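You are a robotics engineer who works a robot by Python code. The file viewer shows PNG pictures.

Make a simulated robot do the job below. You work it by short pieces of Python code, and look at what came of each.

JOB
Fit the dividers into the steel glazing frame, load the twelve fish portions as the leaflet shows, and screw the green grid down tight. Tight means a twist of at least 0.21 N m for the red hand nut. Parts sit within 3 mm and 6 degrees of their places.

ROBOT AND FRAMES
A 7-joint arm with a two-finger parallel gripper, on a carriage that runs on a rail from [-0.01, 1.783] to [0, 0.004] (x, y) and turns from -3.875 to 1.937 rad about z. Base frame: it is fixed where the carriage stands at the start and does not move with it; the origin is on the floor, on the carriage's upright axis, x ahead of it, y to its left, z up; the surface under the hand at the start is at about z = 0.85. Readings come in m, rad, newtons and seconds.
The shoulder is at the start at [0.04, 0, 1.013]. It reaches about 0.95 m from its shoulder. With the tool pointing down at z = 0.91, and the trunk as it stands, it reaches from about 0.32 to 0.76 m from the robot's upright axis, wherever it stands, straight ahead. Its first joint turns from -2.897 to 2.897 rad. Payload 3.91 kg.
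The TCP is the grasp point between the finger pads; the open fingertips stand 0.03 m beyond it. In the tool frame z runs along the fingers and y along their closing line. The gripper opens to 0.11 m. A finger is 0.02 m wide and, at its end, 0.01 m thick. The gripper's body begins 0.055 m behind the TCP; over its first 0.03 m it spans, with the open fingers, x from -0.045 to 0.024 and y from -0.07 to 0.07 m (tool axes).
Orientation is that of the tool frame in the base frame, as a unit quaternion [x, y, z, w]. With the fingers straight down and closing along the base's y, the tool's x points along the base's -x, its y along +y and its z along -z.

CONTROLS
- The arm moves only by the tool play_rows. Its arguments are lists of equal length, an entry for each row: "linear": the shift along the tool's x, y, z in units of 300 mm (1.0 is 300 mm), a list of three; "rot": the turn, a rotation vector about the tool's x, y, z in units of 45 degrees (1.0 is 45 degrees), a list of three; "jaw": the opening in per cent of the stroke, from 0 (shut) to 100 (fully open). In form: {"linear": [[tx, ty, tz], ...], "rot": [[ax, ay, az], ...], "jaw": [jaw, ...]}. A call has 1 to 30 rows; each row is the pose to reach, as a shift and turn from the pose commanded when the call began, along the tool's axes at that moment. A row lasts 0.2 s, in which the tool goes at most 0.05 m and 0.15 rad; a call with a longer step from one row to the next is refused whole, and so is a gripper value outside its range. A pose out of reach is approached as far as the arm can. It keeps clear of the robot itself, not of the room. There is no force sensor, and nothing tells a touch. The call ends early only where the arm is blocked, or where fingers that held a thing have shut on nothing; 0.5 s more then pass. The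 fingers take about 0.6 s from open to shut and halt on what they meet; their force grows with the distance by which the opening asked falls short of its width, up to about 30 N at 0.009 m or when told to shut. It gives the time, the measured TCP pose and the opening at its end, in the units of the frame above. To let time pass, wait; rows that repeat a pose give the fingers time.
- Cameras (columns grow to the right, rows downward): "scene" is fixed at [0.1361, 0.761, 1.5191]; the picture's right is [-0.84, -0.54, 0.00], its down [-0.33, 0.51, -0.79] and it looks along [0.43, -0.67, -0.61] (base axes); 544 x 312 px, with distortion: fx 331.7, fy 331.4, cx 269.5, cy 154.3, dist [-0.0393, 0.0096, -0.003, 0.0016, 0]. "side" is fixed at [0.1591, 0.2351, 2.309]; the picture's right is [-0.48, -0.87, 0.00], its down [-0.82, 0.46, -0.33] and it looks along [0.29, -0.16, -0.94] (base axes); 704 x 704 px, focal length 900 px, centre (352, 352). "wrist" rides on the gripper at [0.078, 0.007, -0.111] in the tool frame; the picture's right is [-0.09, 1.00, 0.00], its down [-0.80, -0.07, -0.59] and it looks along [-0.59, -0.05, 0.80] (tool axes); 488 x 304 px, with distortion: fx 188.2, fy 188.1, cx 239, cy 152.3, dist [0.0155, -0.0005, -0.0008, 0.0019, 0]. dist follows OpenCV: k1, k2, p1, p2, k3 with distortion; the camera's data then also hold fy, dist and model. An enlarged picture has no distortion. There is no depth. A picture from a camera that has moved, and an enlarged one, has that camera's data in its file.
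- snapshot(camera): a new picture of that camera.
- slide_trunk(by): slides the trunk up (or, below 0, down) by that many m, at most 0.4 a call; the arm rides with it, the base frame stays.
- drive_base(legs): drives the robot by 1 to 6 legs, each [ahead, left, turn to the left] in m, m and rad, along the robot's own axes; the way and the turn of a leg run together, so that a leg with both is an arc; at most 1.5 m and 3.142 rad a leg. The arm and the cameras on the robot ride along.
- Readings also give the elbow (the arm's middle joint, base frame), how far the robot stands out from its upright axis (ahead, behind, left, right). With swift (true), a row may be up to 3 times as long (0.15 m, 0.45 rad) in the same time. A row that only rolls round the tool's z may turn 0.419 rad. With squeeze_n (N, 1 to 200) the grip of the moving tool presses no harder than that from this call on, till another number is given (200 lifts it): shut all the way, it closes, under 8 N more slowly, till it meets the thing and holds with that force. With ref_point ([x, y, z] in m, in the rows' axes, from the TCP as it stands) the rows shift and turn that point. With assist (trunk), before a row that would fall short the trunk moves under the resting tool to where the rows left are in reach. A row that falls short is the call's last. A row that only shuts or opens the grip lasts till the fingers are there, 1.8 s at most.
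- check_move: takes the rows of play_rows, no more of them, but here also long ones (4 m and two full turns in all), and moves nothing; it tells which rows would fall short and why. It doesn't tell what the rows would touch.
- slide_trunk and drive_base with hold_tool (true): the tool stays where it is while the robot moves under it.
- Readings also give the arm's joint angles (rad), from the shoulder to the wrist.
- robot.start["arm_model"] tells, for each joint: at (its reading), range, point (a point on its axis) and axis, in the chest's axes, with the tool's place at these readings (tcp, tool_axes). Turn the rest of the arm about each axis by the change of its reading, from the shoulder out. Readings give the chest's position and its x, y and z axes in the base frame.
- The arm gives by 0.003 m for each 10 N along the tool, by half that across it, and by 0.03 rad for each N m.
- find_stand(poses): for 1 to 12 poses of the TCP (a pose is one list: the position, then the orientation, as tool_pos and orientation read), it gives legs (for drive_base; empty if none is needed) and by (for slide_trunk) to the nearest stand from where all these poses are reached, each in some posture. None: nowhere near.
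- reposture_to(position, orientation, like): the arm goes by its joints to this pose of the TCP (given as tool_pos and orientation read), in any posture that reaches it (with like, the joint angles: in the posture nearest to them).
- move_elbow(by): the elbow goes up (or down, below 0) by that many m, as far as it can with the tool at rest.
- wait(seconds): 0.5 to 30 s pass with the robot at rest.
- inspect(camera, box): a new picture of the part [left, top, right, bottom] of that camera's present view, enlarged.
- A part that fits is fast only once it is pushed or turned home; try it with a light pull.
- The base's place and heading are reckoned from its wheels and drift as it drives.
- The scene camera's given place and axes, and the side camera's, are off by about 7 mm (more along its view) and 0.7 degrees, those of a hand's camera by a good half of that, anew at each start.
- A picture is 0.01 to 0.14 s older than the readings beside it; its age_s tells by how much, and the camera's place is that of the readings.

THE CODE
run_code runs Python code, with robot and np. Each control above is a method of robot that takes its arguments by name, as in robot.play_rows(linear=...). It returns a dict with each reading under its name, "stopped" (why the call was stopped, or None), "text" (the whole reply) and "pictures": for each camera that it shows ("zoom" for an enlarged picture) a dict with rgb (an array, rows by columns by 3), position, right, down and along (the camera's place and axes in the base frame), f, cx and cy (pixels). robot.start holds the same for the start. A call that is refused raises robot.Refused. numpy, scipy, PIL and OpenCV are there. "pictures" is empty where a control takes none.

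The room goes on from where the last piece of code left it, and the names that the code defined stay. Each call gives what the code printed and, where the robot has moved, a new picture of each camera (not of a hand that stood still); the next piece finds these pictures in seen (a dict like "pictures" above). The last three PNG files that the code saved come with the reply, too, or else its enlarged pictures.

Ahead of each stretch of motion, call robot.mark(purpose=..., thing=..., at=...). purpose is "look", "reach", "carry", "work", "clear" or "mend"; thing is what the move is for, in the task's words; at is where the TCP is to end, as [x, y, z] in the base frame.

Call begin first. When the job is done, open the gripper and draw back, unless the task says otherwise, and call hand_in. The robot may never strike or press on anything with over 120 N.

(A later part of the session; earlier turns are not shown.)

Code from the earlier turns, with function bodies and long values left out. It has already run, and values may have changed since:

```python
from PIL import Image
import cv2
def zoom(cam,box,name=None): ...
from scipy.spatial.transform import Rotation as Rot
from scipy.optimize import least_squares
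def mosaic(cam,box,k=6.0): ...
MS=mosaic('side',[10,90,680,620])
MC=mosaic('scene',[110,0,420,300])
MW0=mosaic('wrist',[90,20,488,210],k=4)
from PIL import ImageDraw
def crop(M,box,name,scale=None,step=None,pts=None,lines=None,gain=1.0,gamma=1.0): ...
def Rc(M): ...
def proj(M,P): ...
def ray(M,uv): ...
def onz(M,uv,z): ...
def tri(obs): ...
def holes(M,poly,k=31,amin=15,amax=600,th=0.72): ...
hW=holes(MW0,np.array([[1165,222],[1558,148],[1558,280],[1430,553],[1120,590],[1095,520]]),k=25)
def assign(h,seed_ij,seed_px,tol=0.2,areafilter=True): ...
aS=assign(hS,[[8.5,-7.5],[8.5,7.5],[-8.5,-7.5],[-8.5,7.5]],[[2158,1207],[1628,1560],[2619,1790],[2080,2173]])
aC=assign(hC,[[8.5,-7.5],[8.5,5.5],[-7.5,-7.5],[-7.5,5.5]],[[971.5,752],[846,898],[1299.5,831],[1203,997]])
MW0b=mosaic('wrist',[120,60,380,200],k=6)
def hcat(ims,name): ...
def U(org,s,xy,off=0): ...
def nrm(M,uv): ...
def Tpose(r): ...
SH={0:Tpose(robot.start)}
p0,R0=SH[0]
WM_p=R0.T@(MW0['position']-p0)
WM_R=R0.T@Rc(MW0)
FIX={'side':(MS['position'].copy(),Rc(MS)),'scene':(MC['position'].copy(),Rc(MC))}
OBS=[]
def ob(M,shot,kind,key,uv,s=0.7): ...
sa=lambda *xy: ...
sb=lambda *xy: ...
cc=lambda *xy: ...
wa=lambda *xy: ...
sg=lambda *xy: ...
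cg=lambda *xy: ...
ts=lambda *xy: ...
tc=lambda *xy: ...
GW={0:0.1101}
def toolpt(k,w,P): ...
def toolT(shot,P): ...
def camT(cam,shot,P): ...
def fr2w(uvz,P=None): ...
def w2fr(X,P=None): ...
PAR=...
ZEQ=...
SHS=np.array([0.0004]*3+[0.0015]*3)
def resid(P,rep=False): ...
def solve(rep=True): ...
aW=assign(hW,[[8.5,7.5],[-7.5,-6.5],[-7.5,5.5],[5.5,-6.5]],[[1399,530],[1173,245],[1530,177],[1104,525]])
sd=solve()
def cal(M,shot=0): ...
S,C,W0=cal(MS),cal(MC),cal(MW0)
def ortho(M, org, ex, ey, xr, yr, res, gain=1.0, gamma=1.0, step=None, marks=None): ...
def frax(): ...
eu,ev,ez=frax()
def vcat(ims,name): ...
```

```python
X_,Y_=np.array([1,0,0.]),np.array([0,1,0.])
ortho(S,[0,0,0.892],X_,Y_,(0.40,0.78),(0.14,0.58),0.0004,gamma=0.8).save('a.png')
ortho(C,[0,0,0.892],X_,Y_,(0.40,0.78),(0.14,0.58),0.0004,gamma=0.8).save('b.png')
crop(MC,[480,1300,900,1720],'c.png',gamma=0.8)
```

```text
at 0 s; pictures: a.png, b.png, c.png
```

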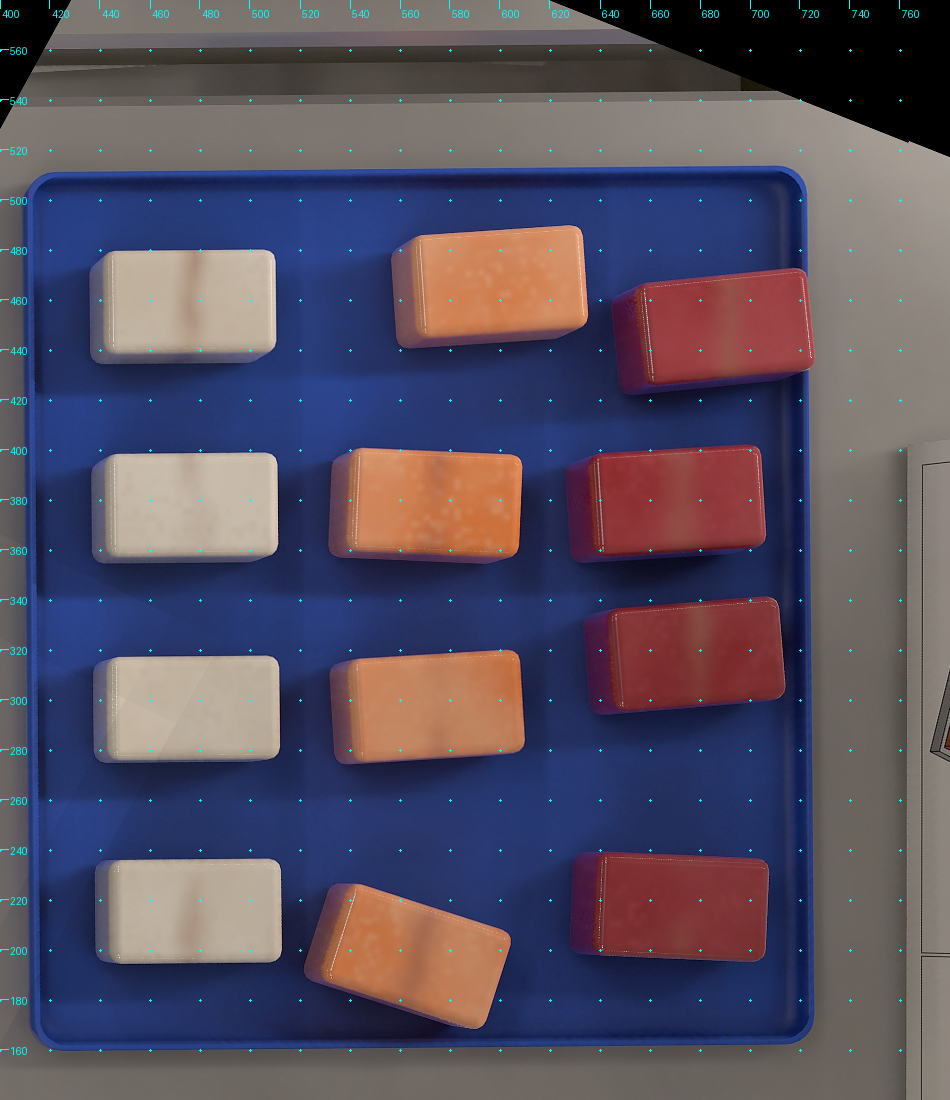

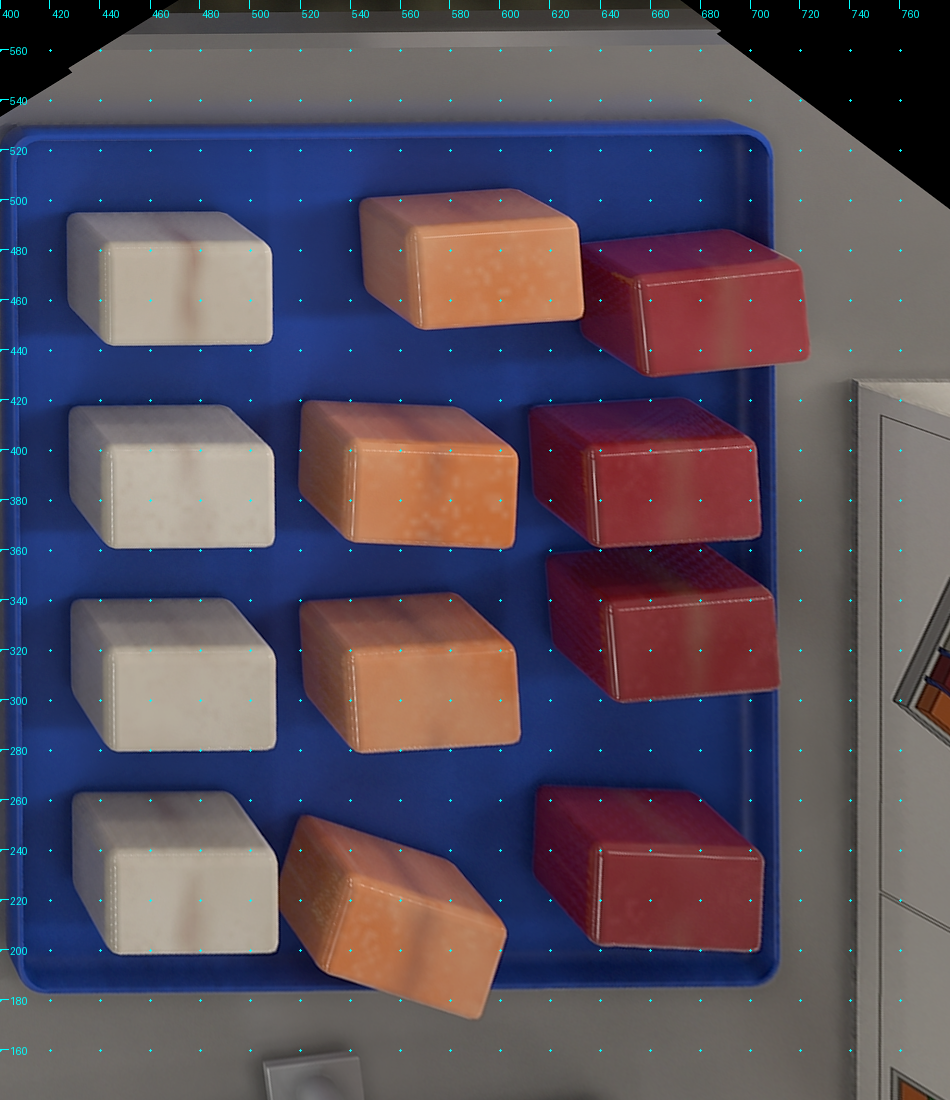

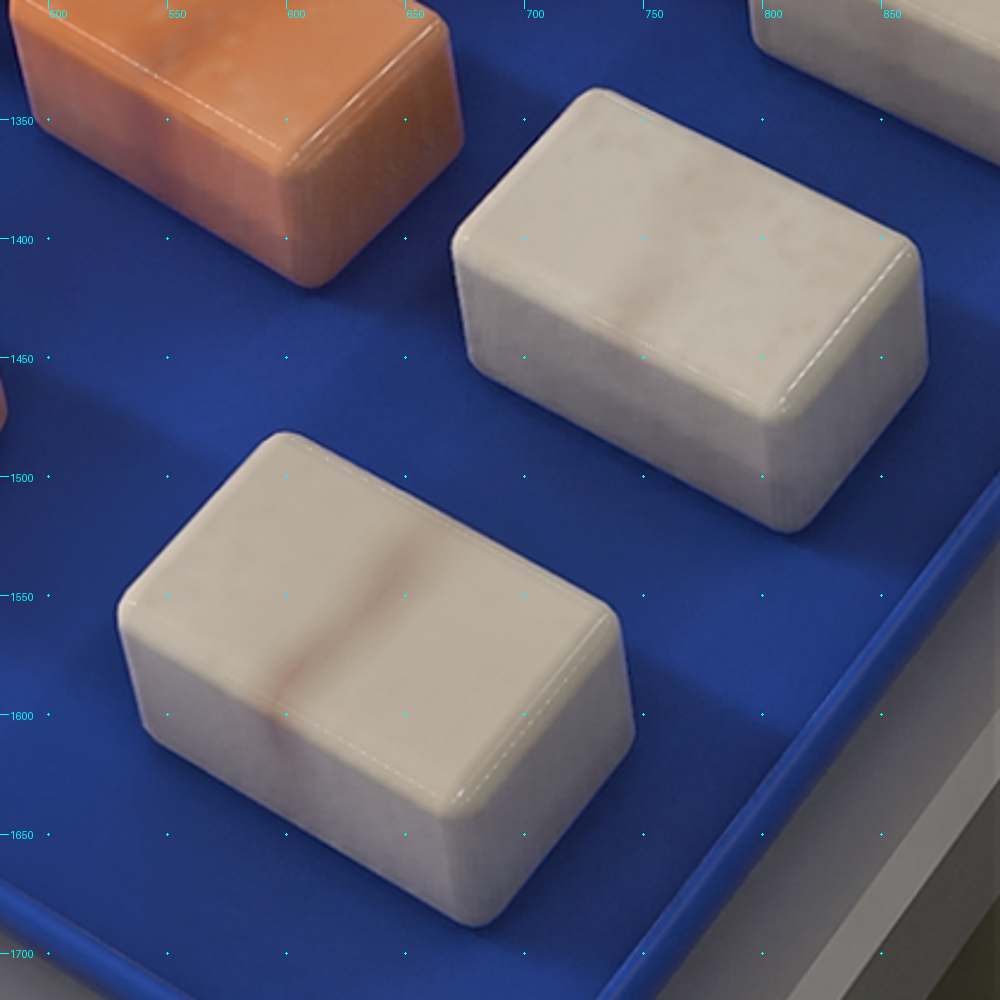

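```python
from scipy.spatial import ConvexHull
from scipy.ndimage import map_coordinates, gaussian_filter1d
def Rz(t): return Rot.from_rotvec([0,0,t]).as_matrix()
SG=np.array([[a,b,c] for a in(-1,1) for b in(-1,1) for c in(-1,1)],float)
def boxc(c,R,dim,r): return c+(SG*(np.asarray(dim)/2-r))@R.T
def sample(M,pts):
    return np.stack([map_coordinates(M['rgb'][...,k],[pts[...,1],pts[...,0]],order=1,output=np.float32,mode='nearest') for k in range(3)],-1)
def edge_search(M,P,n,rng,feat):
    ts=np.arange(-rng,rng+0.01,0.25)
    g=feat(sample(M,P[:,None,:]+ts[None,:,None]*n))
    d=-gaussian_filter1d(g,3,axis=1,order=1)
    i=d[:,2:-2].argmax(1)+2; k=np.arange(len(P))
    den=d[k,i-1]-2*d[k,i]+d[k,i+1]; off=np.clip(np.where(den<0,0.5*(d[k,i-1]-d[k,i+1])/np.minimum(den,-1e-9),0),-1,1)
    return P+(ts[i]+off*0.25)[:,None]*n,d[k,i]
def sil_edges(M,c,R,dim,r,rng,feat,okf):
    X=boxc(c,R,dim,r); q=proj(M,X); h=ConvexHull(q).vertices; out=[]
    for a,b in zip(h,np.roll(h,-1)):
        t=q[b]-q[a]; L=np.linalg.norm(t)
        if L<12: continue
        nn=np.cross(X[a]-M['position'],X[b]-M['position']); nn/=np.linalg.norm(nn)
        sgn=-np.sign(nn@(c-M['position'])); nn*=sgn
        n=np.array([t[1],-t[0]])/L
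        P=proj(M,X[a]+np.linspace(0.1,0.9,max(3,int(L/6)))[:,None]*(X[b]-X[a])+r*nn)
        E,st=edge_search(M,P,n,rng,feat)
        ok=okf(sample(M,E-3*n),sample(M,E+4*n))
        if ok.sum()>1: out.append((M,a,b,sgn,ray(M,E[ok]),E[ok]))
    return out
def sil_res(E,c,R,dim,r):
    X=boxc(c,R,dim,r); o=[np.zeros(0)]
    for M,a,b,sgn,d,_ in E:
        e=X[b]-X[a]; nn=np.cross(d,e); nn/=np.linalg.norm(nn,axis=1,keepdims=True)
        o.append(-sgn*nn@(X[a]-M['position'])-r)
    return np.concatenate(o)
fishfeat=lambda c:c[...,0]
fishok=lambda i,o:(o[:,2]>1.9*o[:,0])&(i[:,0]>o[:,0]+15)
FISH={'W1':[.478,.2165,0.5],'W2':[.477,.298,0.5],'W3':[.4765,.379,0.5],'W4':[.476,.460,0.5],'O1':[.566,.198,-18],'O2':[.574,.298,3],'O3':[.573,.379,-2.5],'O4':[.599,.468,4],'R1':[.672,.217,-2.5],'R2':[.678,.319,4.5],'R3':[.671,.380,3.5],'R4':[.690,.450,5.5]}
FISH={k:np.array([v[0],v[1],np.radians(v[2])]) for k,v in FISH.items()}
FD=np.array([0.069,0.041,0.036,0.004,0.855])
def fit_fish(views,keys,rngs=(14,6,3,3),shape=True):
    global FD
    for rng in rngs:
        E={k:sum([sil_edges(M,np.r_[FISH[k][:2],FD[4]+FD[2]/2],Rz(FISH[k][2]),FD[:3],FD[3],rng,fishfeat,fishok) for M in views],[]) for k in keys}
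        def f(x):
            D=x[:5] if shape else FD
            return np.concatenate([sil_res(E[k],np.r_[x[5+3*i:7+3*i],D[4]+D[2]/2],Rz(x[7+3*i]),D[:3],D[3]) for i,k in enumerate(keys)])*1000
        s=least_squares(f,np.concatenate([FD]+[FISH[k] for k in keys]),loss='cauchy',f_scale=0.1*rng/3,x_scale=1e-3)
        if shape: FD=s.x[:5]
        for i,k in enumerate(keys): FISH[k]=s.x[5+3*i:8+3*i]
    print('FD',FD,'med res',np.median(np.abs(s.fun)))
    for k in keys: print(k,FISH[k][:2],round(np.degrees(FISH[k][2]),2))
    return E
E=fit_fish([S,C],list(FISH))
crop(MC,[100,930,1150,1750],'a.png',scale=1.3,pts=np.concatenate([e[5] for k in E for e in E[k] if e[0] is C]))
```

```text
FD [0.0695 0.0417 0.0357 0.0049 0.855 ] med res 0.03598716323545848
W1 [0.4791 0.2156] 0.5
W2 [0.4784 0.2972] 0.53
W3 [0.4777 0.3788] 0.52
W4 [0.4769 0.4604] 0.5
O1 [0.5678 0.1975] -17.77
O2 [0.5759 0.2981] 3.52
O3 [0.5752 0.3796] -2.47
O4 [0.6012 0.4684] 3.83
R1 [0.6741 0.2174] -2.48
R2 [0.6802 0.3189] 4.75
R3 [0.6727 0.3805] 3.59
R4 [0.6919 0.4503] 5.81
at 0 s; pictures: a.png
```

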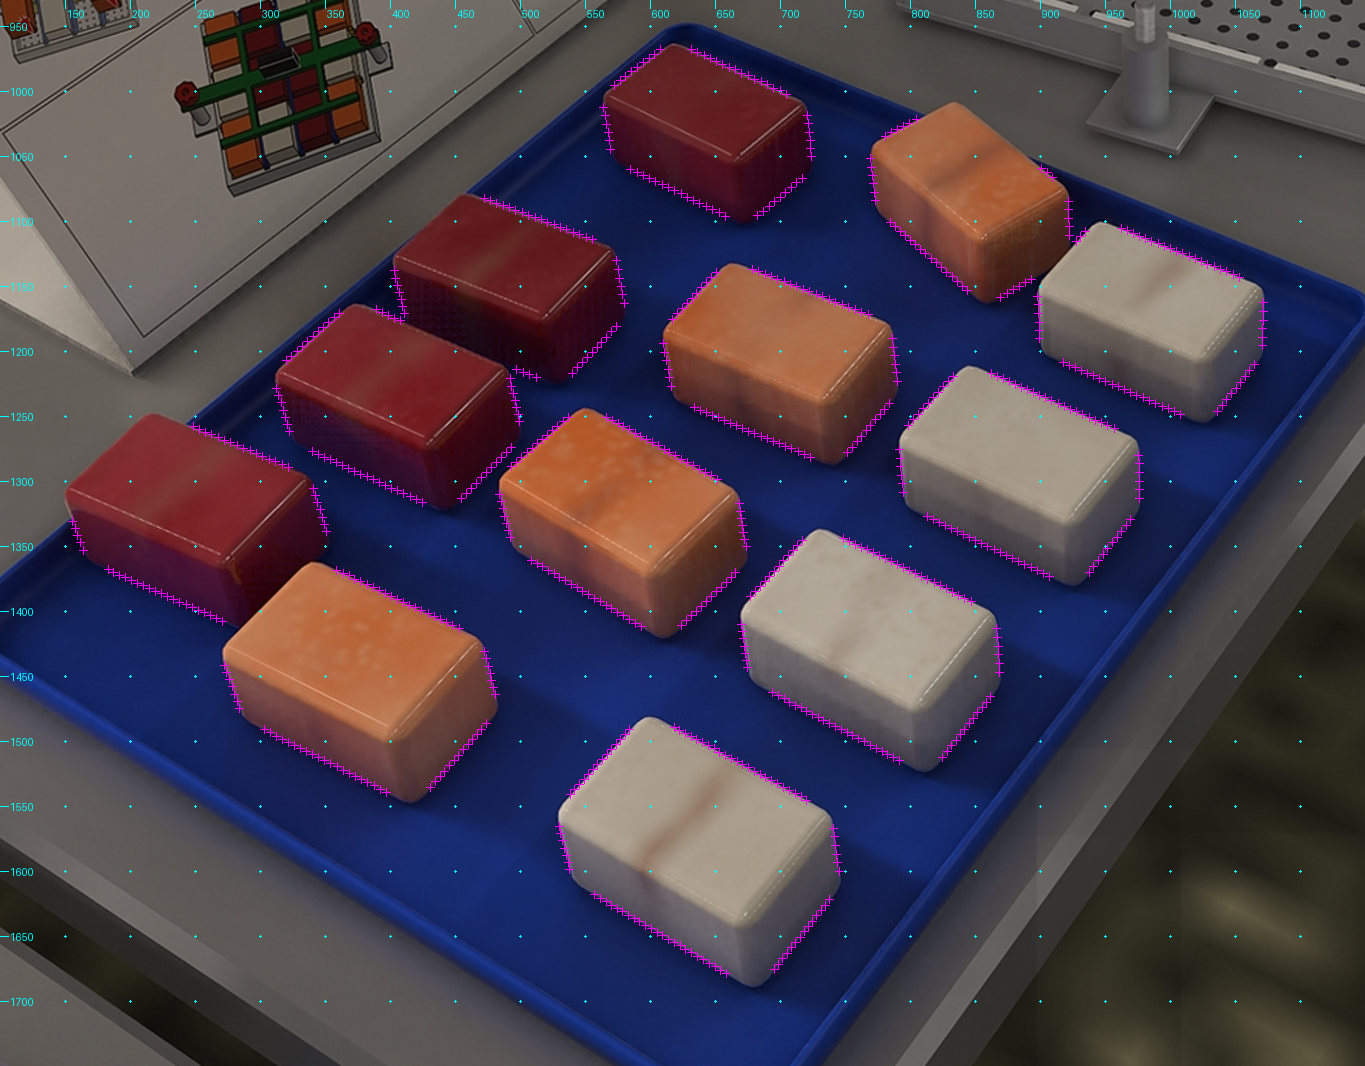

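```python
AM=robot.start['arm_model']
RD=np.diag([-1.,1,-1])
def Rt(psi_deg,tilt_deg=0):  # tilt about the closing line, positive: fingers lean toward tool +x
    return Rz(np.radians(psi_deg))@RD@Rot.from_rotvec([0,np.radians(tilt_deg),0]).as_matrix()
def FK(q,full=False):
    R=np.eye(3); t=np.zeros(3); pts=[]
    for i in range(7):
        a=np.array(AM['axis'][i]); a/=np.linalg.norm(a); p=np.array(AM['point'][i])
        pts.append(R@p+t)
        Ri=Rot.from_rotvec(a*(q[i]-AM['at'][i])).as_matrix()
        t=t+R@(p-Ri@p); R=R@Ri
    Tt=Rot.from_matrix(np.array(AM['tool_axes']).T).as_matrix()
    return (R@np.array(AM['tcp'])+t,R@Tt)+((np.array(pts),) if full else ())
CMD={'p':np.array(AM['tcp'])+[0,0,1.0128],'R':Rot.from_matrix(np.array(AM['tool_axes']).T).as_matrix(),'jaw':100.}
LAST=robot.start
def J(w): return float(np.clip(w/0.11*100,0,100))
def plan(wps,v=0.046,acc=0.02,vend=None,start=None):
    """wps: (pos,R,jaw,blend[,vmax]); returns list of (p,R,jaw) a row"""
    st=start or CMD
    K=0.046/0.14
    Rs=[st['R']]; Ps=[st['p']]; Js=[st['jaw']]; Vs=[]; Bs=[0]
    for w in wps:
        Ps.append(np.array(w[0],float)); Rs.append(Rs[-1] if w[1] is None else w[1]); Js.append(Js[-1] if w[2] is None else w[2]); Bs.append(w[3]); Vs.append(w[4] if len(w)>4 else v)
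    rv=[Rot.from_matrix(Rs[i+1]@Rs[i].T).as_rotvec() for i in range(len(wps))]
    L=np.array([max(np.linalg.norm(Ps[i+1]-Ps[i]),K*np.linalg.norm(rv[i]),1e-6) for i in range(len(wps))]); cs=np.r_[0,np.cumsum(L)]
    bs=[0]+[min(Bs[i],L[i-1]*(1 if i==1 else 0.5),L[i]*(1 if i==len(wps)-1 else 0.5)) for i in range(1,len(wps))]+[0]
    s=np.linspace(0,cs[-1],3000)
    def ramp(x,b): return np.maximum(x,0) if b<=0 else np.where(x<-b,0,np.where(x>b,x,(x+b)**2/(4*b)))
    W=np.array([(ramp(s-cs[i],bs[i])-ramp(s-cs[i+1],bs[i+1]))/L[i] for i in range(len(wps))]).T
    vm=np.array(Vs)[np.clip(np.searchsorted(cs,s)-1,0,len(wps)-1)]; ds=s[1]
    vm[0]=vm[-1]=0
    for i in range(1,len(s)): vm[i]=min(vm[i],np.sqrt(vm[i-1]**2+2*acc*ds))
    for i in range(len(s)-2,-1,-1): vm[i]=min(vm[i],np.sqrt(vm[i+1]**2+2*acc*0.7*ds))
    t=np.r_[0,np.cumsum(2*ds/(vm[1:]+vm[:-1]))]; n=max(1,int(np.ceil(t[-1])))
    rows=[]
    for k in range(1,n+1):
        w=[np.interp(t[-1]*k/n,t,W[:,i]) for i in range(len(wps))]
        p=Ps[0]+sum(w[i]*(Ps[i+1]-Ps[i]) for i in range(len(wps))); j=Js[0]+sum(w[i]*(Js[i+1]-Js[i]) for i in range(len(wps)))
        R=Rs[0]
        for i in range(len(wps)): R=Rot.from_rotvec(rv[i]*w[i]).as_matrix()@R
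        rows.append((p,R,float(np.clip(j,0,100))))
    return rows
def rel(rows):
    return dict(linear=[(CMD['R'].T@(p-CMD['p'])/0.3).tolist() for p,R,j in rows],rot=[(Rot.from_matrix(CMD['R'].T@R).as_rotvec()/(np.pi/4)).tolist() for p,R,j in rows],jaw=[round(j,3) for p,R,j in rows])
def report(r):
    p,R=Tpose(r)
    print('t',r['time'],'stopped',r['stopped'],'pos',p,'err mm',((p-CMD['p'])*1000).round(1),'rot err mrad',(Rot.from_matrix(R@CMD['R'].T).as_rotvec()*1000).round(1),'w',r['gripper_width'],'q',r['joint angles'],'chest',r['chest position'])
LOG=[]
def play(rows,**kw):
    global LAST
    assert len(rows)<=30,len(rows)
    r=robot.play_rows(**rel(rows),**kw); LAST=r
    CMD.update(p=rows[-1][0].copy(),R=rows[-1][1].copy(),jaw=rows[-1][2])
    LOG.append((dict(CMD),{k:v for k,v in r.items() if k!='pictures'}))
    report(r)
    if r['stopped']: print(r['text']); raise RuntimeError('stopped')
    return r
def go(wps,v=0.046,acc=0.02,**kw): return play(plan(wps,v,acc),**kw)
def grip(j,**kw): return play([(CMD['p'],CMD['R'],j)],**kw)
def pose7(p,R): return [float(x) for x in np.r_[p,Rot.from_matrix(R).as_quat()]]
DC=lambda k:(PAR[k+'L']+PAR[k+'R'])/2
print(robot.find_stand(poses=[pose7(np.r_[DC(k)[:2],0.894],Rt(-74.6)) for k in ('Y1','B3')]+[pose7(fr2w([0.039,0,0.036]),Rt(-83)),pose7(fr2w([0,0.05,0.036]),Rt(7))])['text'])
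print(robot.find_stand(poses=[pose7(np.r_[FISH[k][:2],0.91],Rt(np.degrees(FISH[k][2]))) for k in FISH])['text'])
for t in (0,35,45): print('grid',t,robot.find_stand(poses=[pose7([0.856-0.015*np.sin(np.radians(t)),-0.272,0.89],Rt(190.3,t))])['text'])
for t in (0,55,60,65,70):
    R=Rt(150,t); print('nut2',t,robot.find_stand(poses=[pose7(PAR['N2']+[0,0,-0.003]-R[:,2]*0.02,R)])['text'])
print('nut1',robot.find_stand(poses=[pose7(PAR['N1']+[0,0,0.017],Rt(0))])['text'])
q=np.array(AM['at'])
for q4 in (0.035,0.1,0.2,0.3,0.4,0.5):
    q[3]=q4; pts=FK(q,True)[2]; print(q4,np.linalg.norm(pts[5]-pts[1]))
rows=plan([(np.r_[DC('Y1')[:2],0.97],Rt(-74.6),J(0.026),0.03),(np.r_[DC('Y1')[:2],0.93],None,None,0)])
print(len(rows),robot.check_move(**rel(rows))['text'])
```

```text
legs: []
by: 0.0
legs: [[-0.0018, 0.3057, 0.0]]
by: 0.1
grid 0 legs: None
by: None
grid 35 legs: None
by: None
grid 45 legs: None
by: None
nut2 0 legs: None
by: None
nut2 55 legs: None
by: None
nut2 60 legs: None
by: None
nut2 65 legs: None
by: None
nut2 70 legs: None
by: None
nut1 legs: None
by: None
0.035 0.7412593101636781
0.1 0.742903530853681
0.2 0.7439017474083586
0.3 0.7430419284495703
0.4 0.7403262277120831
0.5 0.7357614478154776
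13 every row is in reach
at 0 s; pictures: scene, wrist, side
```

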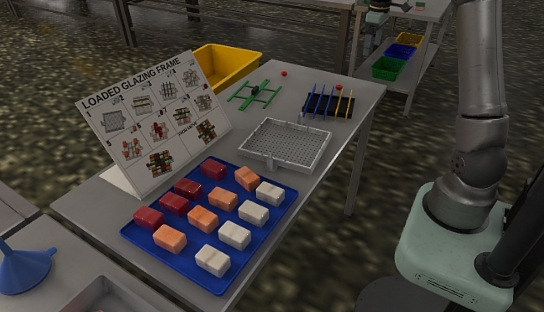

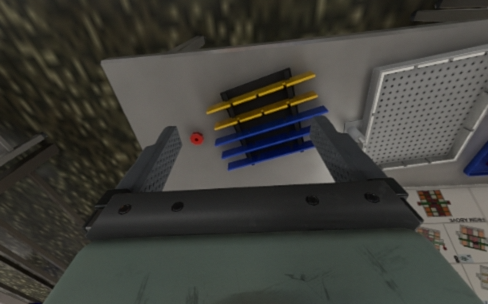

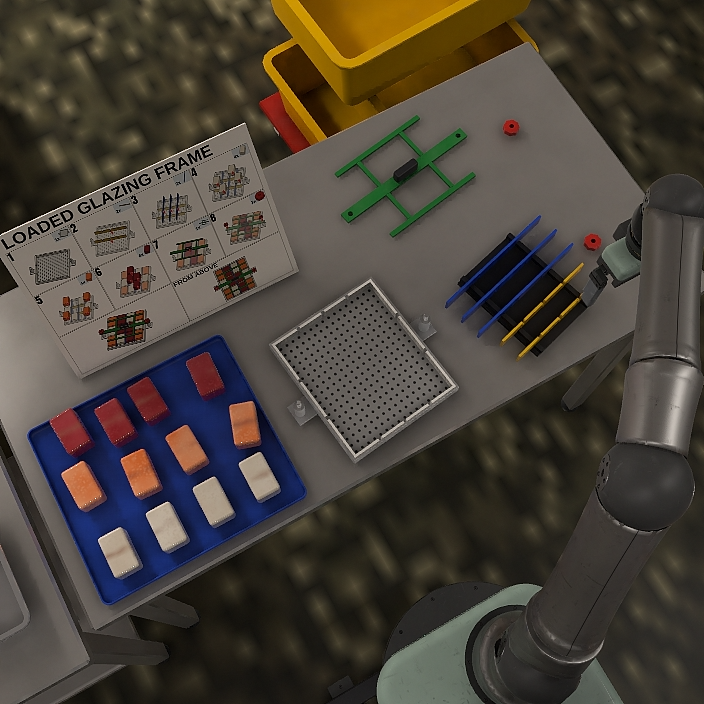

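```python
def chk(poses,j=50):
    try: return robot.check_move(**rel([(np.array(p,float),R,j) for p,R in poses]))['text']
    except robot.Refused as e: return 'REF '+str(e)
print('nut1',chk([(PAR['N1']+[0,0,0.017],Rt(0))]))
print('nut1 tilt',chk([(PAR['N1']+[0,0,0.017],Rt(-40,-15))]))
GC=(PAR['GR']+PAR['GL'])/2
for t in (35,40,45,50,55):
    R=Rt(10.3,-t); print('grid cam down',t,chk([(np.r_[GC[:2],0.87]-R[:,2]*0.018,R)]))
    R=Rt(-169.7,t); print('grid cam up',t,chk([([0.5,-0.3,1.1],Rt(-90)),([0.5,-0.3,1.1],Rt(-169.7)),(np.r_[GC[:2],0.87]-R[:,2]*0.018,R)]))
for t in (55,60,65,70,75):
    R=Rt(-211.5,t); print('nut2',t,chk([([0.5,-0.35,1.1],Rt(-100)),([0.4,-0.45,1.1],Rt(-175)),(PAR['N2']+[0,0,-0.003]-R[:,2]*0.02,R)]))
```

```text
nut1 every row is in reach
nut1 tilt every row is in reach
grid cam down 35 would fall short: row 1 (row 1: the arm is stretched; short by 0.014 m and 0.017 rad; no clear posture reaches the last pose from here; it does with the tool turned by [-0.227, -0.419, -0.209] rad about the base axes; with assist the robot looks for a place from which the rows are in reach)
grid cam up 35 would fall short: row 3 (row 3: the arm is stretched; short by 0.012 m and 0.017 rad; no clear posture reaches the last pose from here; it does with the tool turned by [-0.227, -0.419, -0.209] rad about the base axes; with assist the robot looks for a place from which the rows are in reach)
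grid cam down 40 every row is in reach
grid cam up 40 every row is in reach
grid cam down 45 every row is in reach
grid cam up 45 every row is in reach
grid cam down 50 every row is in reach
grid cam up 50 every row is in reach
grid cam down 55 every row is in reach
grid cam up 55 every row is in reach
nut2 55 would fall short: row 3 (row 3: the arm is stretched; short by 0.019 m and 0.209 rad; no clear posture reaches the last pose from here; with assist the robot looks for a place from which the rows are in reach)
nut2 60 would fall short: row 3 (row 3: the arm is stretched; short by 0.006 m and 0.07 rad; no clear posture reaches the last pose from here; with assist the robot looks for a place from which the rows are in reach)
nut2 65 every row is in reach
nut2 70 every row is in reach
nut2 75 every row is in reach
at 0 s; pictures: scene, wrist, side
```

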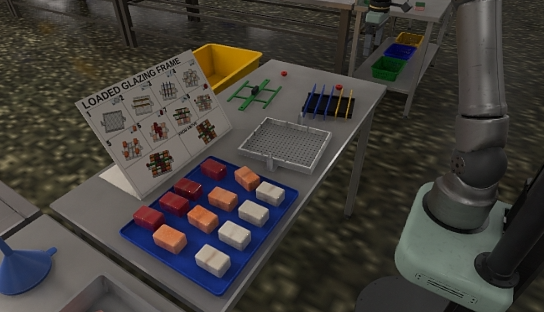

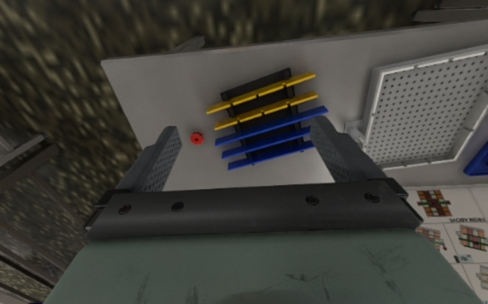

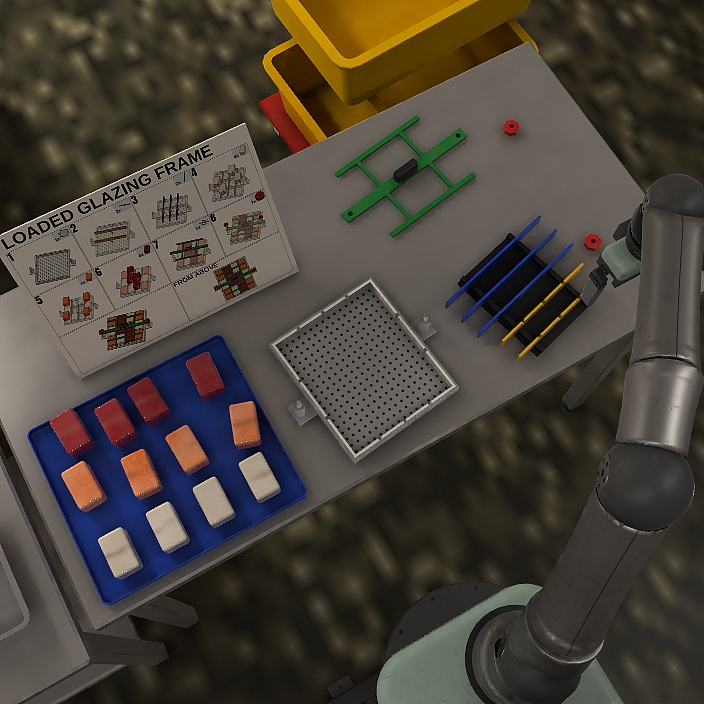

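```python
robot.mark(purpose='reach',thing='yellow divider',at=[*map(float,DC('Y1')[:2]),0.895])
r=go([(np.r_[DC('Y1')[:2],0.96],Rt(-74.6),J(0.026),0.03),(np.r_[DC('Y1')[:2],0.927],None,None,0)])
print(r['text'])
w=r['pictures']['wrist']; p,R=Tpose(r)
print(R.T@(w['position']-p), Rot.from_matrix((R@WM_R).T@Rc(w)).as_rotvec())
fp,fR=FK(r['joint angles']); print(fp+r['chest position'],Rot.from_matrix(fR@CMD['R'].T).as_rotvec())
```

```text
t 3.0 stopped None pos [ 0.4805 -0.3558  0.9264] err mm [ 2.8  0.1 -0.6] rot err mrad [-2.   4.   2.2] w 0.0271 q [0.59, 0.606, -0.126, 1.571, 0.084, 0.97, 0.559] chest [0.0001, -0.0002, 1.0128]
time: 3.0
tool_pos: [0.4805, -0.3558, 0.9264]
orientation: [0.605, 0.796, -0.002, -0.001]
gripper_width: 0.0271
joint angles: [0.59, 0.606, -0.126, 1.571, 0.084, 0.97, 0.559]
elbow: [0.2425, -0.1399, 1.3055]
joints allow a turn about the tool's z of: [3.142, -4.363]
trunk travel left (down, up): [-0.458, 0.132]
robot x, y, heading: [0.0016, 0.0032, -0.0]
stands out: [0.539, 0.209, 1.994, 0.413]
chest position: [0.0001, -0.0002, 1.0128]
chest axes: [[1.0, 0.0, -0.0001], [0.0, 1.0, 0.0], [0.0001, 0.0, 1.0]]
Traceback (most recent call last):
  File "code17", line 5, in <module>
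    w=r['pictures']['wrist']; p,R=Tpose(r)
      ~~~~~~~~~~~~~^^^^^^^^^
KeyError: 'wrist'
at 3 s; pictures: scene, wrist, side
```

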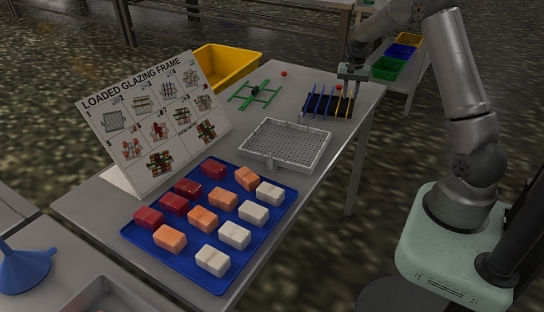

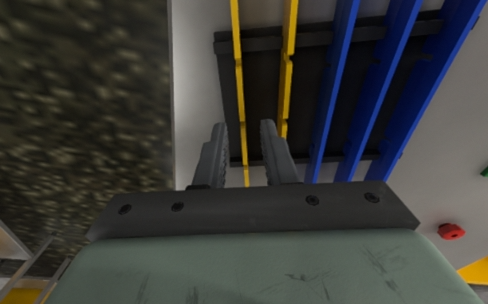

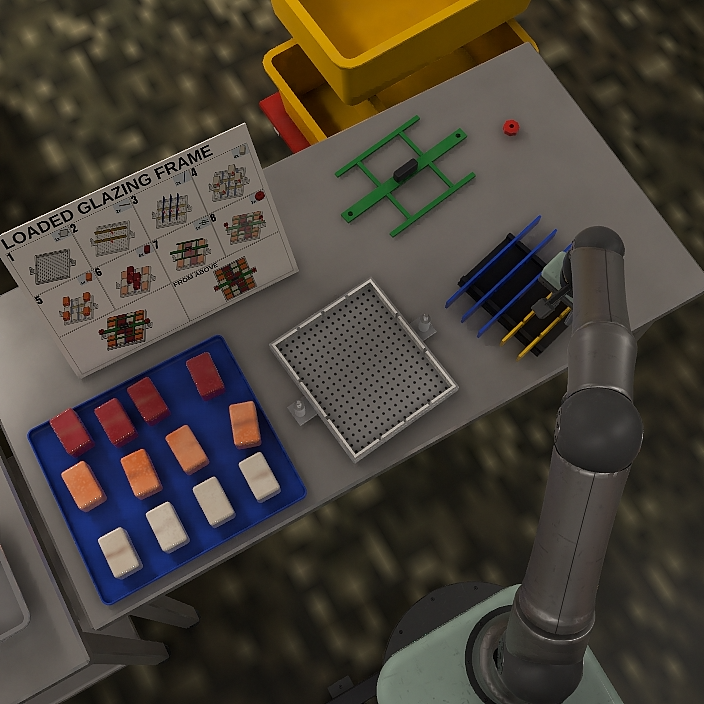

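```python
sn=robot.snapshot(camera='wrist'); print(sn.keys(), sn['text'])
w=sn['pictures']['wrist']; p,R=Tpose(r)
print(r['orientation'],R.T@(w['position']-p), Rot.from_matrix((R@WM_R).T@Rc(w)).as_rotvec())
print(seen['wrist']['position'],w['position'])
fp,fR=FK(r['joint angles']); print(fp+r['chest position'],Rot.from_matrix(fR@CMD['R'].T).as_rotvec())
MW1=mosaic('wrist',[190,0,488,250],k=4)
MC1=mosaic('scene',[295,45,385,125])
MS1=mosaic('side',[490,240,607,357])
crop(MW1,[0,0,MW1['rgb'].shape[1],MW1['rgb'].shape[0]],'a.png',scale=1.25,gamma=0.7)
crop(MC1,[0,0,MC1['rgb'].shape[1],MC1['rgb'].shape[0]],'b.png',scale=2.5,gamma=0.6)
crop(MS1,[0,0,700,700],'c.png',scale=1.5,gamma=0.6)
```

```text
dict_keys(['stopped', 'text', 'taken', 'pictures']) taken
[0.605, 0.796, -0.002, -0.001] [ 0.0799  0.0042 -0.113 ] [ 0.0011  0.0015 -0.0002]
[ 0.4636 -0.2775  1.0393] [ 0.4636 -0.2775  1.0393]
[ 0.4792 -0.355   0.9264] [-0.0018  0.0016  0.0017]
at 3 s; pictures: a.png, b.png, c.png
```

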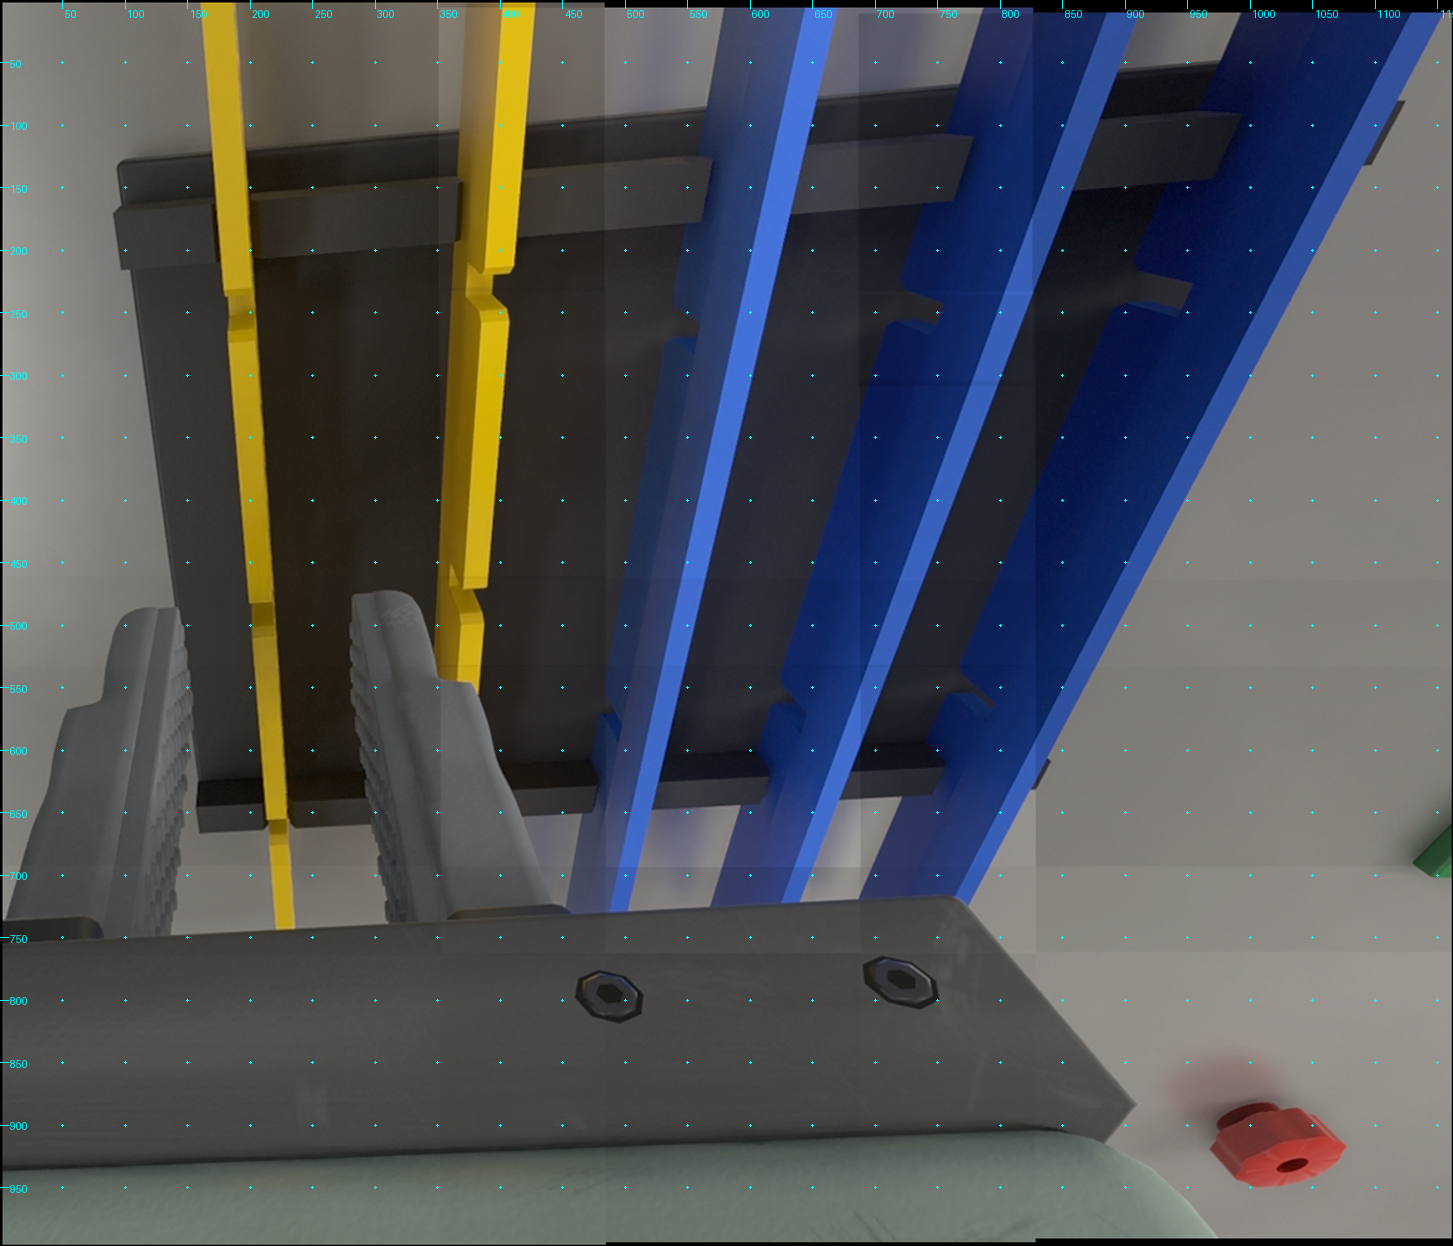

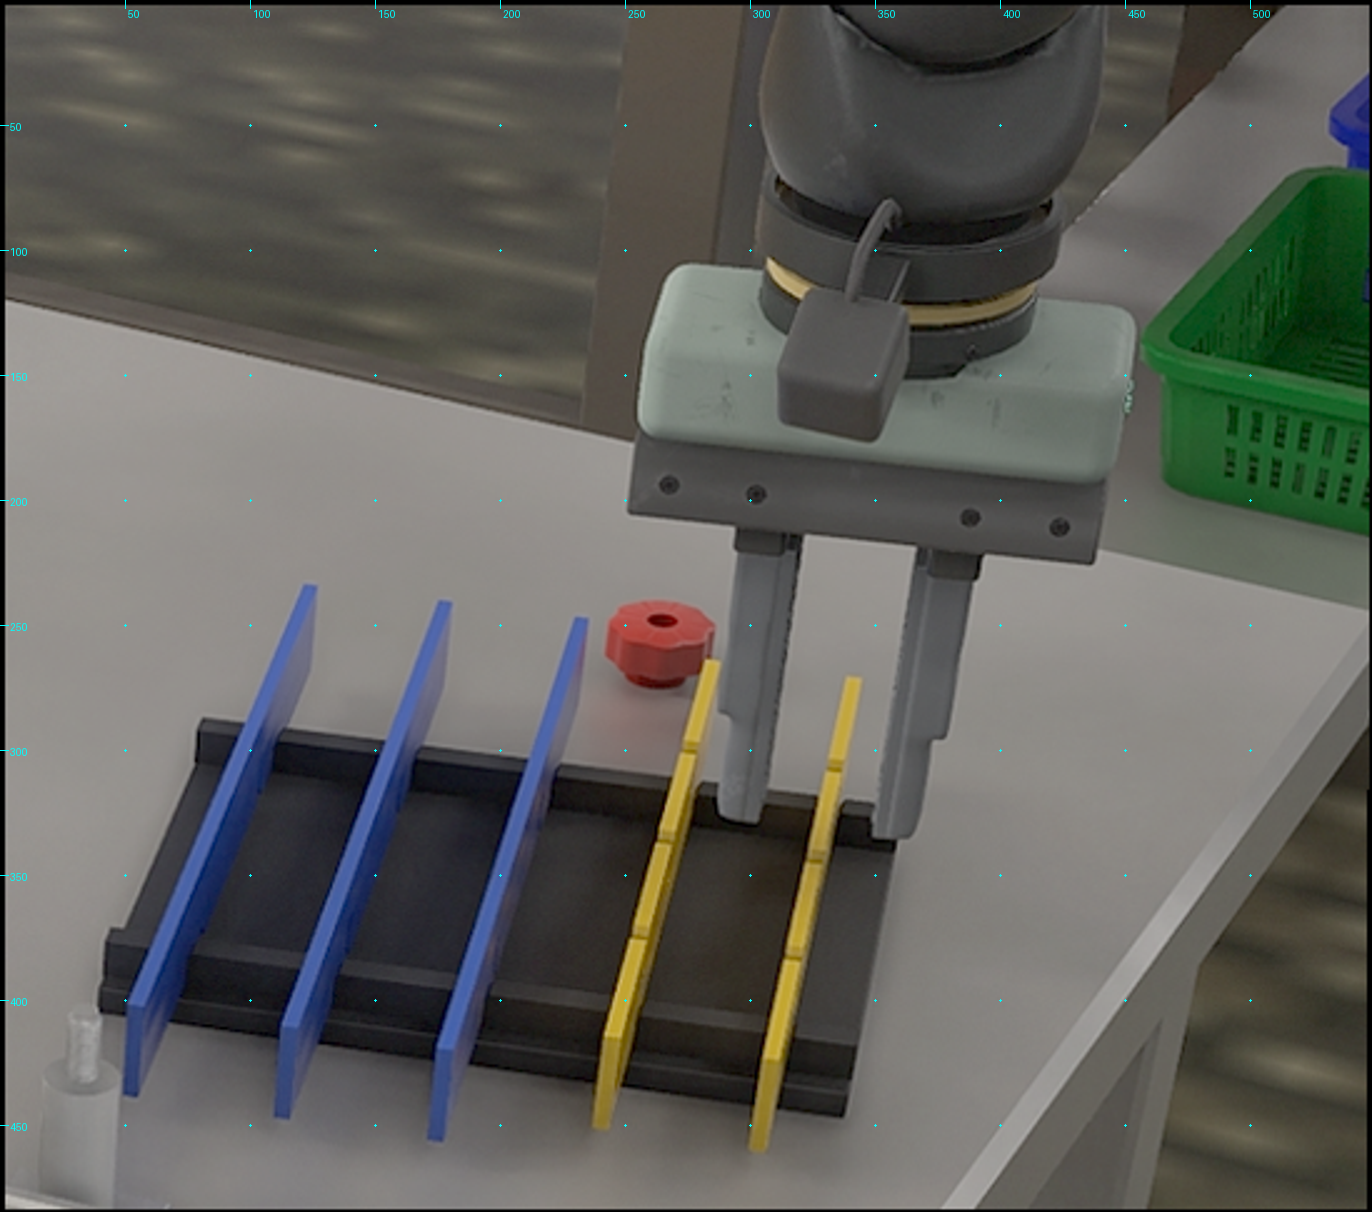

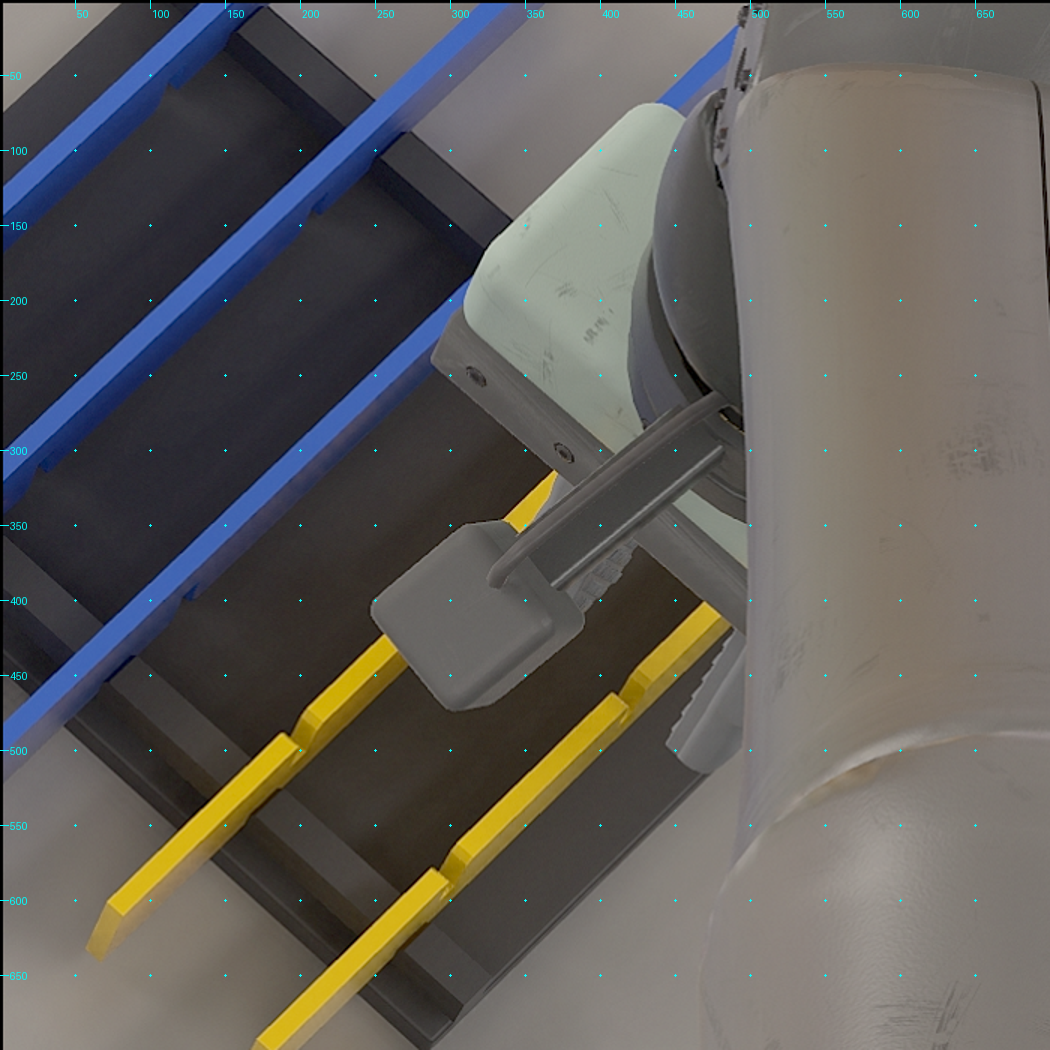

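```python
WM_p=np.array([0.078,0.007,-0.111])
def tool_from_cam(M):
    R=Rc(M)@WM_R.T; return M['position']-R@WM_p,R
RD_={0:Tpose(robot.start),1:Tpose(r)}
SH[0]=tool_from_cam(MW0); SH[1]=tool_from_cam(MW1); GW[1]=0.0271
SHS=np.array([0.001]*3+[0.002]*3)
for k,v in dict(bs1=(669,484),bs2=(756.5,494),bs3=(970,517.5),bs4=(1059.5,527)).items(): ob(MC1,1,'t',k,U((0,0),2.5,v),0.4)
for k,v in dict(bs1=(476,376),bs2=(564,453)).items(): ob(MS1,1,'t',k,U((0,0),1.5,v),0.8)
ob(MS1,1,'t','tipmp',U((0,0),1.5,(666,744)),2)
for k,v in dict(tipmp=(178,608),tippp=(353,594)).items(): ob(MW1,1,'t',k,U((0,0),1.25,v),2)
ob(MW1,1,'w','N2',U((0,0),1.25,(1292,1165)))
for k,v in {('Y1',1,1):(238.5,290),('Y1',1,-1):(242,340),('Y1',0,1):(261,601),('Y1',0,-1):(265,637),('Y1',-1,1):(277,819),('Y1',-1,-1):(279,846),('Y2',1,1):(500,266),('Y2',1,-1):(494,322),('Y2',0,1):(475,588),('Y2',0,-1):(472,624)}.items(): ob(MW1,1,'d',k,U((0,0),1.25,v),1)
PAR['notch']=np.array([0.0507/0.2058,0.0035])
def resid(P,rep=False):
    out=[]; C={}; TT={}
    for cam,shot,kind,key,xy,s in OBS:
        ck=(cam,shot if cam=='wrist' else 0)
        if ck not in C: C[ck]=camT(cam,shot,P)
        p,R=C[ck]
        if kind=='holes': X=fr2w(np.c_[key*P['frame'][4:6],np.zeros(len(key))],P)
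        elif kind=='w': X=P[key]
        elif kind=='d':
            a,b=P[key[0]+'L'],P[key[0]+'R']; X=(a+b)/2+(a-b)*(key[1]*P['notch'][0]+key[2]*P['notch'][1]/0.2058)
        else:
            if shot not in TT: TT[shot]=toolT(shot,P)
            tp,tR=TT[shot]; X=tp+tR@toolpt(key,GW[shot],P)
        q=(X-p)@R; e=(q[...,:2]/q[...,2:]-xy)/s
        out.append(e.ravel())
        if rep and (kind=='holes' or np.abs(e).max()>1.8): print(cam,shot,kind,key if kind!='holes' else '',np.sqrt((e**2).mean()).round(2) if kind=='holes' else e.round(1))
    for c in ('side','scene'): out.append(P[c]/np.array([.007,.007,.012,.012,.012,.012]))
    out.append(P['wrist']/np.array([.004,.004,.006,.007,.007,.007]))
    for k in P:
        if isinstance(k,tuple): out.append(P[k]/SHS)
    out.append((P['tip']-[0.01,0,0.03])/[0.002,0.0004,0.001])
    out.append((P['notch']-[0.0507/0.2058,0.0035])/[0.001,0.0005])
    out.append([(P['frame'][2]-0.856)/0.008])
    for g in ZEQ:
        z=np.array([P[k][2] for k in g]); out.append((z-z.mean())/0.0002)
    return np.concatenate(out)
sd=solve()
for k in ('side','scene','wrist','frame','tip','bs','notch',('sh',0),('sh',1)): print(k,PAR[k],sd[k])
for s in SH:
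    p,R=toolT(s,PAR); print(s,'vision',p,'from cam',SH[s][0],'reading',RD_[s][0], Rot.from_matrix(RD_[s][1]@R.T).as_rotvec())
print(DC('Y1'), R.T@(DC('Y1')-p), R.T@(PAR['Y1L']-PAR['Y1R'])/0.2058, Rot.from_matrix(R@CMD['R'].T).as_rotvec())
```

```text
side 0 holes  0.1
scene 0 holes  0.14
wrist 0 holes  0.1
side [ 0.0046  0.0013 -0.0013 -0.0032  0.0026 -0.0037] [0.0021 0.0015 0.0055 0.0007 0.001  0.002 ]
scene [-0.0007  0.0075  0.007  -0.0048  0.0047  0.0141] [0.0027 0.0018 0.0047 0.0006 0.0017 0.0014]
wrist [-0.004  -0.0025  0.0005  0.0023  0.0016 -0.0108] [0.0002 0.0006 0.001  0.0016 0.0014 0.0016]
frame [ 0.5648 -0.0209  0.8576  0.1221  0.0129  0.0125] [0.0011 0.0015 0.0014 0.0021 0.0001 0.    ]
tip [0.0096 0.0006 0.0298] [0.0001 0.0002 0.001 ]
bs [ 0.023   0.0459  0.0251 -0.0636] [0.0002 0.0002 0.0001 0.0011]
notch [0.2473 0.0036] [0.0006 0.0001]
('sh', 0) [-0.0004  0.0003  0.      0.0005 -0.     -0.0005] [0.0007 0.0007 0.0008 0.0012 0.0015 0.0014]
('sh', 1) [ 0.0005 -0.0002  0.0001 -0.0001 -0.0003  0.0006] [0.0007 0.0007 0.0008 0.0016 0.0012 0.0015]
0 vision [ 0.4337 -0.381   1.1173] from cam [ 0.4341 -0.3812  1.1173] reading [ 0.4344 -0.3809  1.1158] [-0.0005  0.      0.0005]
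1 vision [ 0.4779 -0.3548  0.9284] from cam [ 0.4775 -0.3546  0.9283] reading [ 0.4805 -0.3558  0.9264] [-0.0011  0.0012 -0.0016]
[ 0.4771 -0.3559  0.8851] [-0.0008 -0.001   0.0433] [1.0031 0.0038 0.0001] [-0.0008  0.0029  0.0038]
at 3 s; pictures: none, as the robot has not moved
```

```python
def here():
    return tool_from_cam(robot.snapshot(camera='wrist')['pictures']['wrist'])
def report(r):
    global NOW
    NOW=p,R=here()
    print('t',r['time'],'stop',r['stopped'],'pos',p,'err mm',((p-CMD['p'])*1000).round(1),'mrad',(Rot.from_matrix(R@CMD['R'].T).as_rotvec()*1000).round(1),'read-',((np.array(r['tool_pos'])-p)*1000).round(1),'w',r['gripper_width'],'q',np.round(r['joint angles'],2),'chest',r['chest position'][2])
CMD['p'],CMD['R']=toolT(1,PAR)
def dyaw(k): d=PAR[k+'L']-PAR[k+'R']; return np.degrees(np.arctan2(d[1],d[0]))-180
g=np.r_[DC('Y1')[:2],0.896]
go([(g,Rt(dyaw('Y1')),J(0.02),0)],v=0.02)
grip(0)
GR=NOW
print(GR[1].T@(DC('Y1')-GR[0]))
MW2=mosaic('wrist',[190,0,312,190],k=4)
crop(MW2,[0,0,MW2['rgb'].shape[1],MW2['rgb'].shape[0]],'a.png',scale=1.25,gamma=0.7)
```

```text
t 4.1 stop None pos [ 0.4769 -0.3568  0.8952] err mm [-0.2 -0.9 -0.8] mrad [ 2.6 -5.3 -4.5] read- [ 1.  -1.1 -1.1] w 0.021 q [ 0.6   0.65 -0.12  1.6   0.1   0.9   0.55] chest 1.0128
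t 4.6 stop None pos [ 0.4769 -0.3568  0.8951] err mm [-0.2 -0.9 -0.9] mrad [ 2.7 -5.8 -4.4] read- [ 0.9 -1.1 -1.1] w 0.0036 q [ 0.6   0.65 -0.12  1.6   0.1   0.9   0.55] chest 1.0128
[0.0008 0.0004 0.01  ]
at 5 s; pictures: scene, wrist, side, a.png
```

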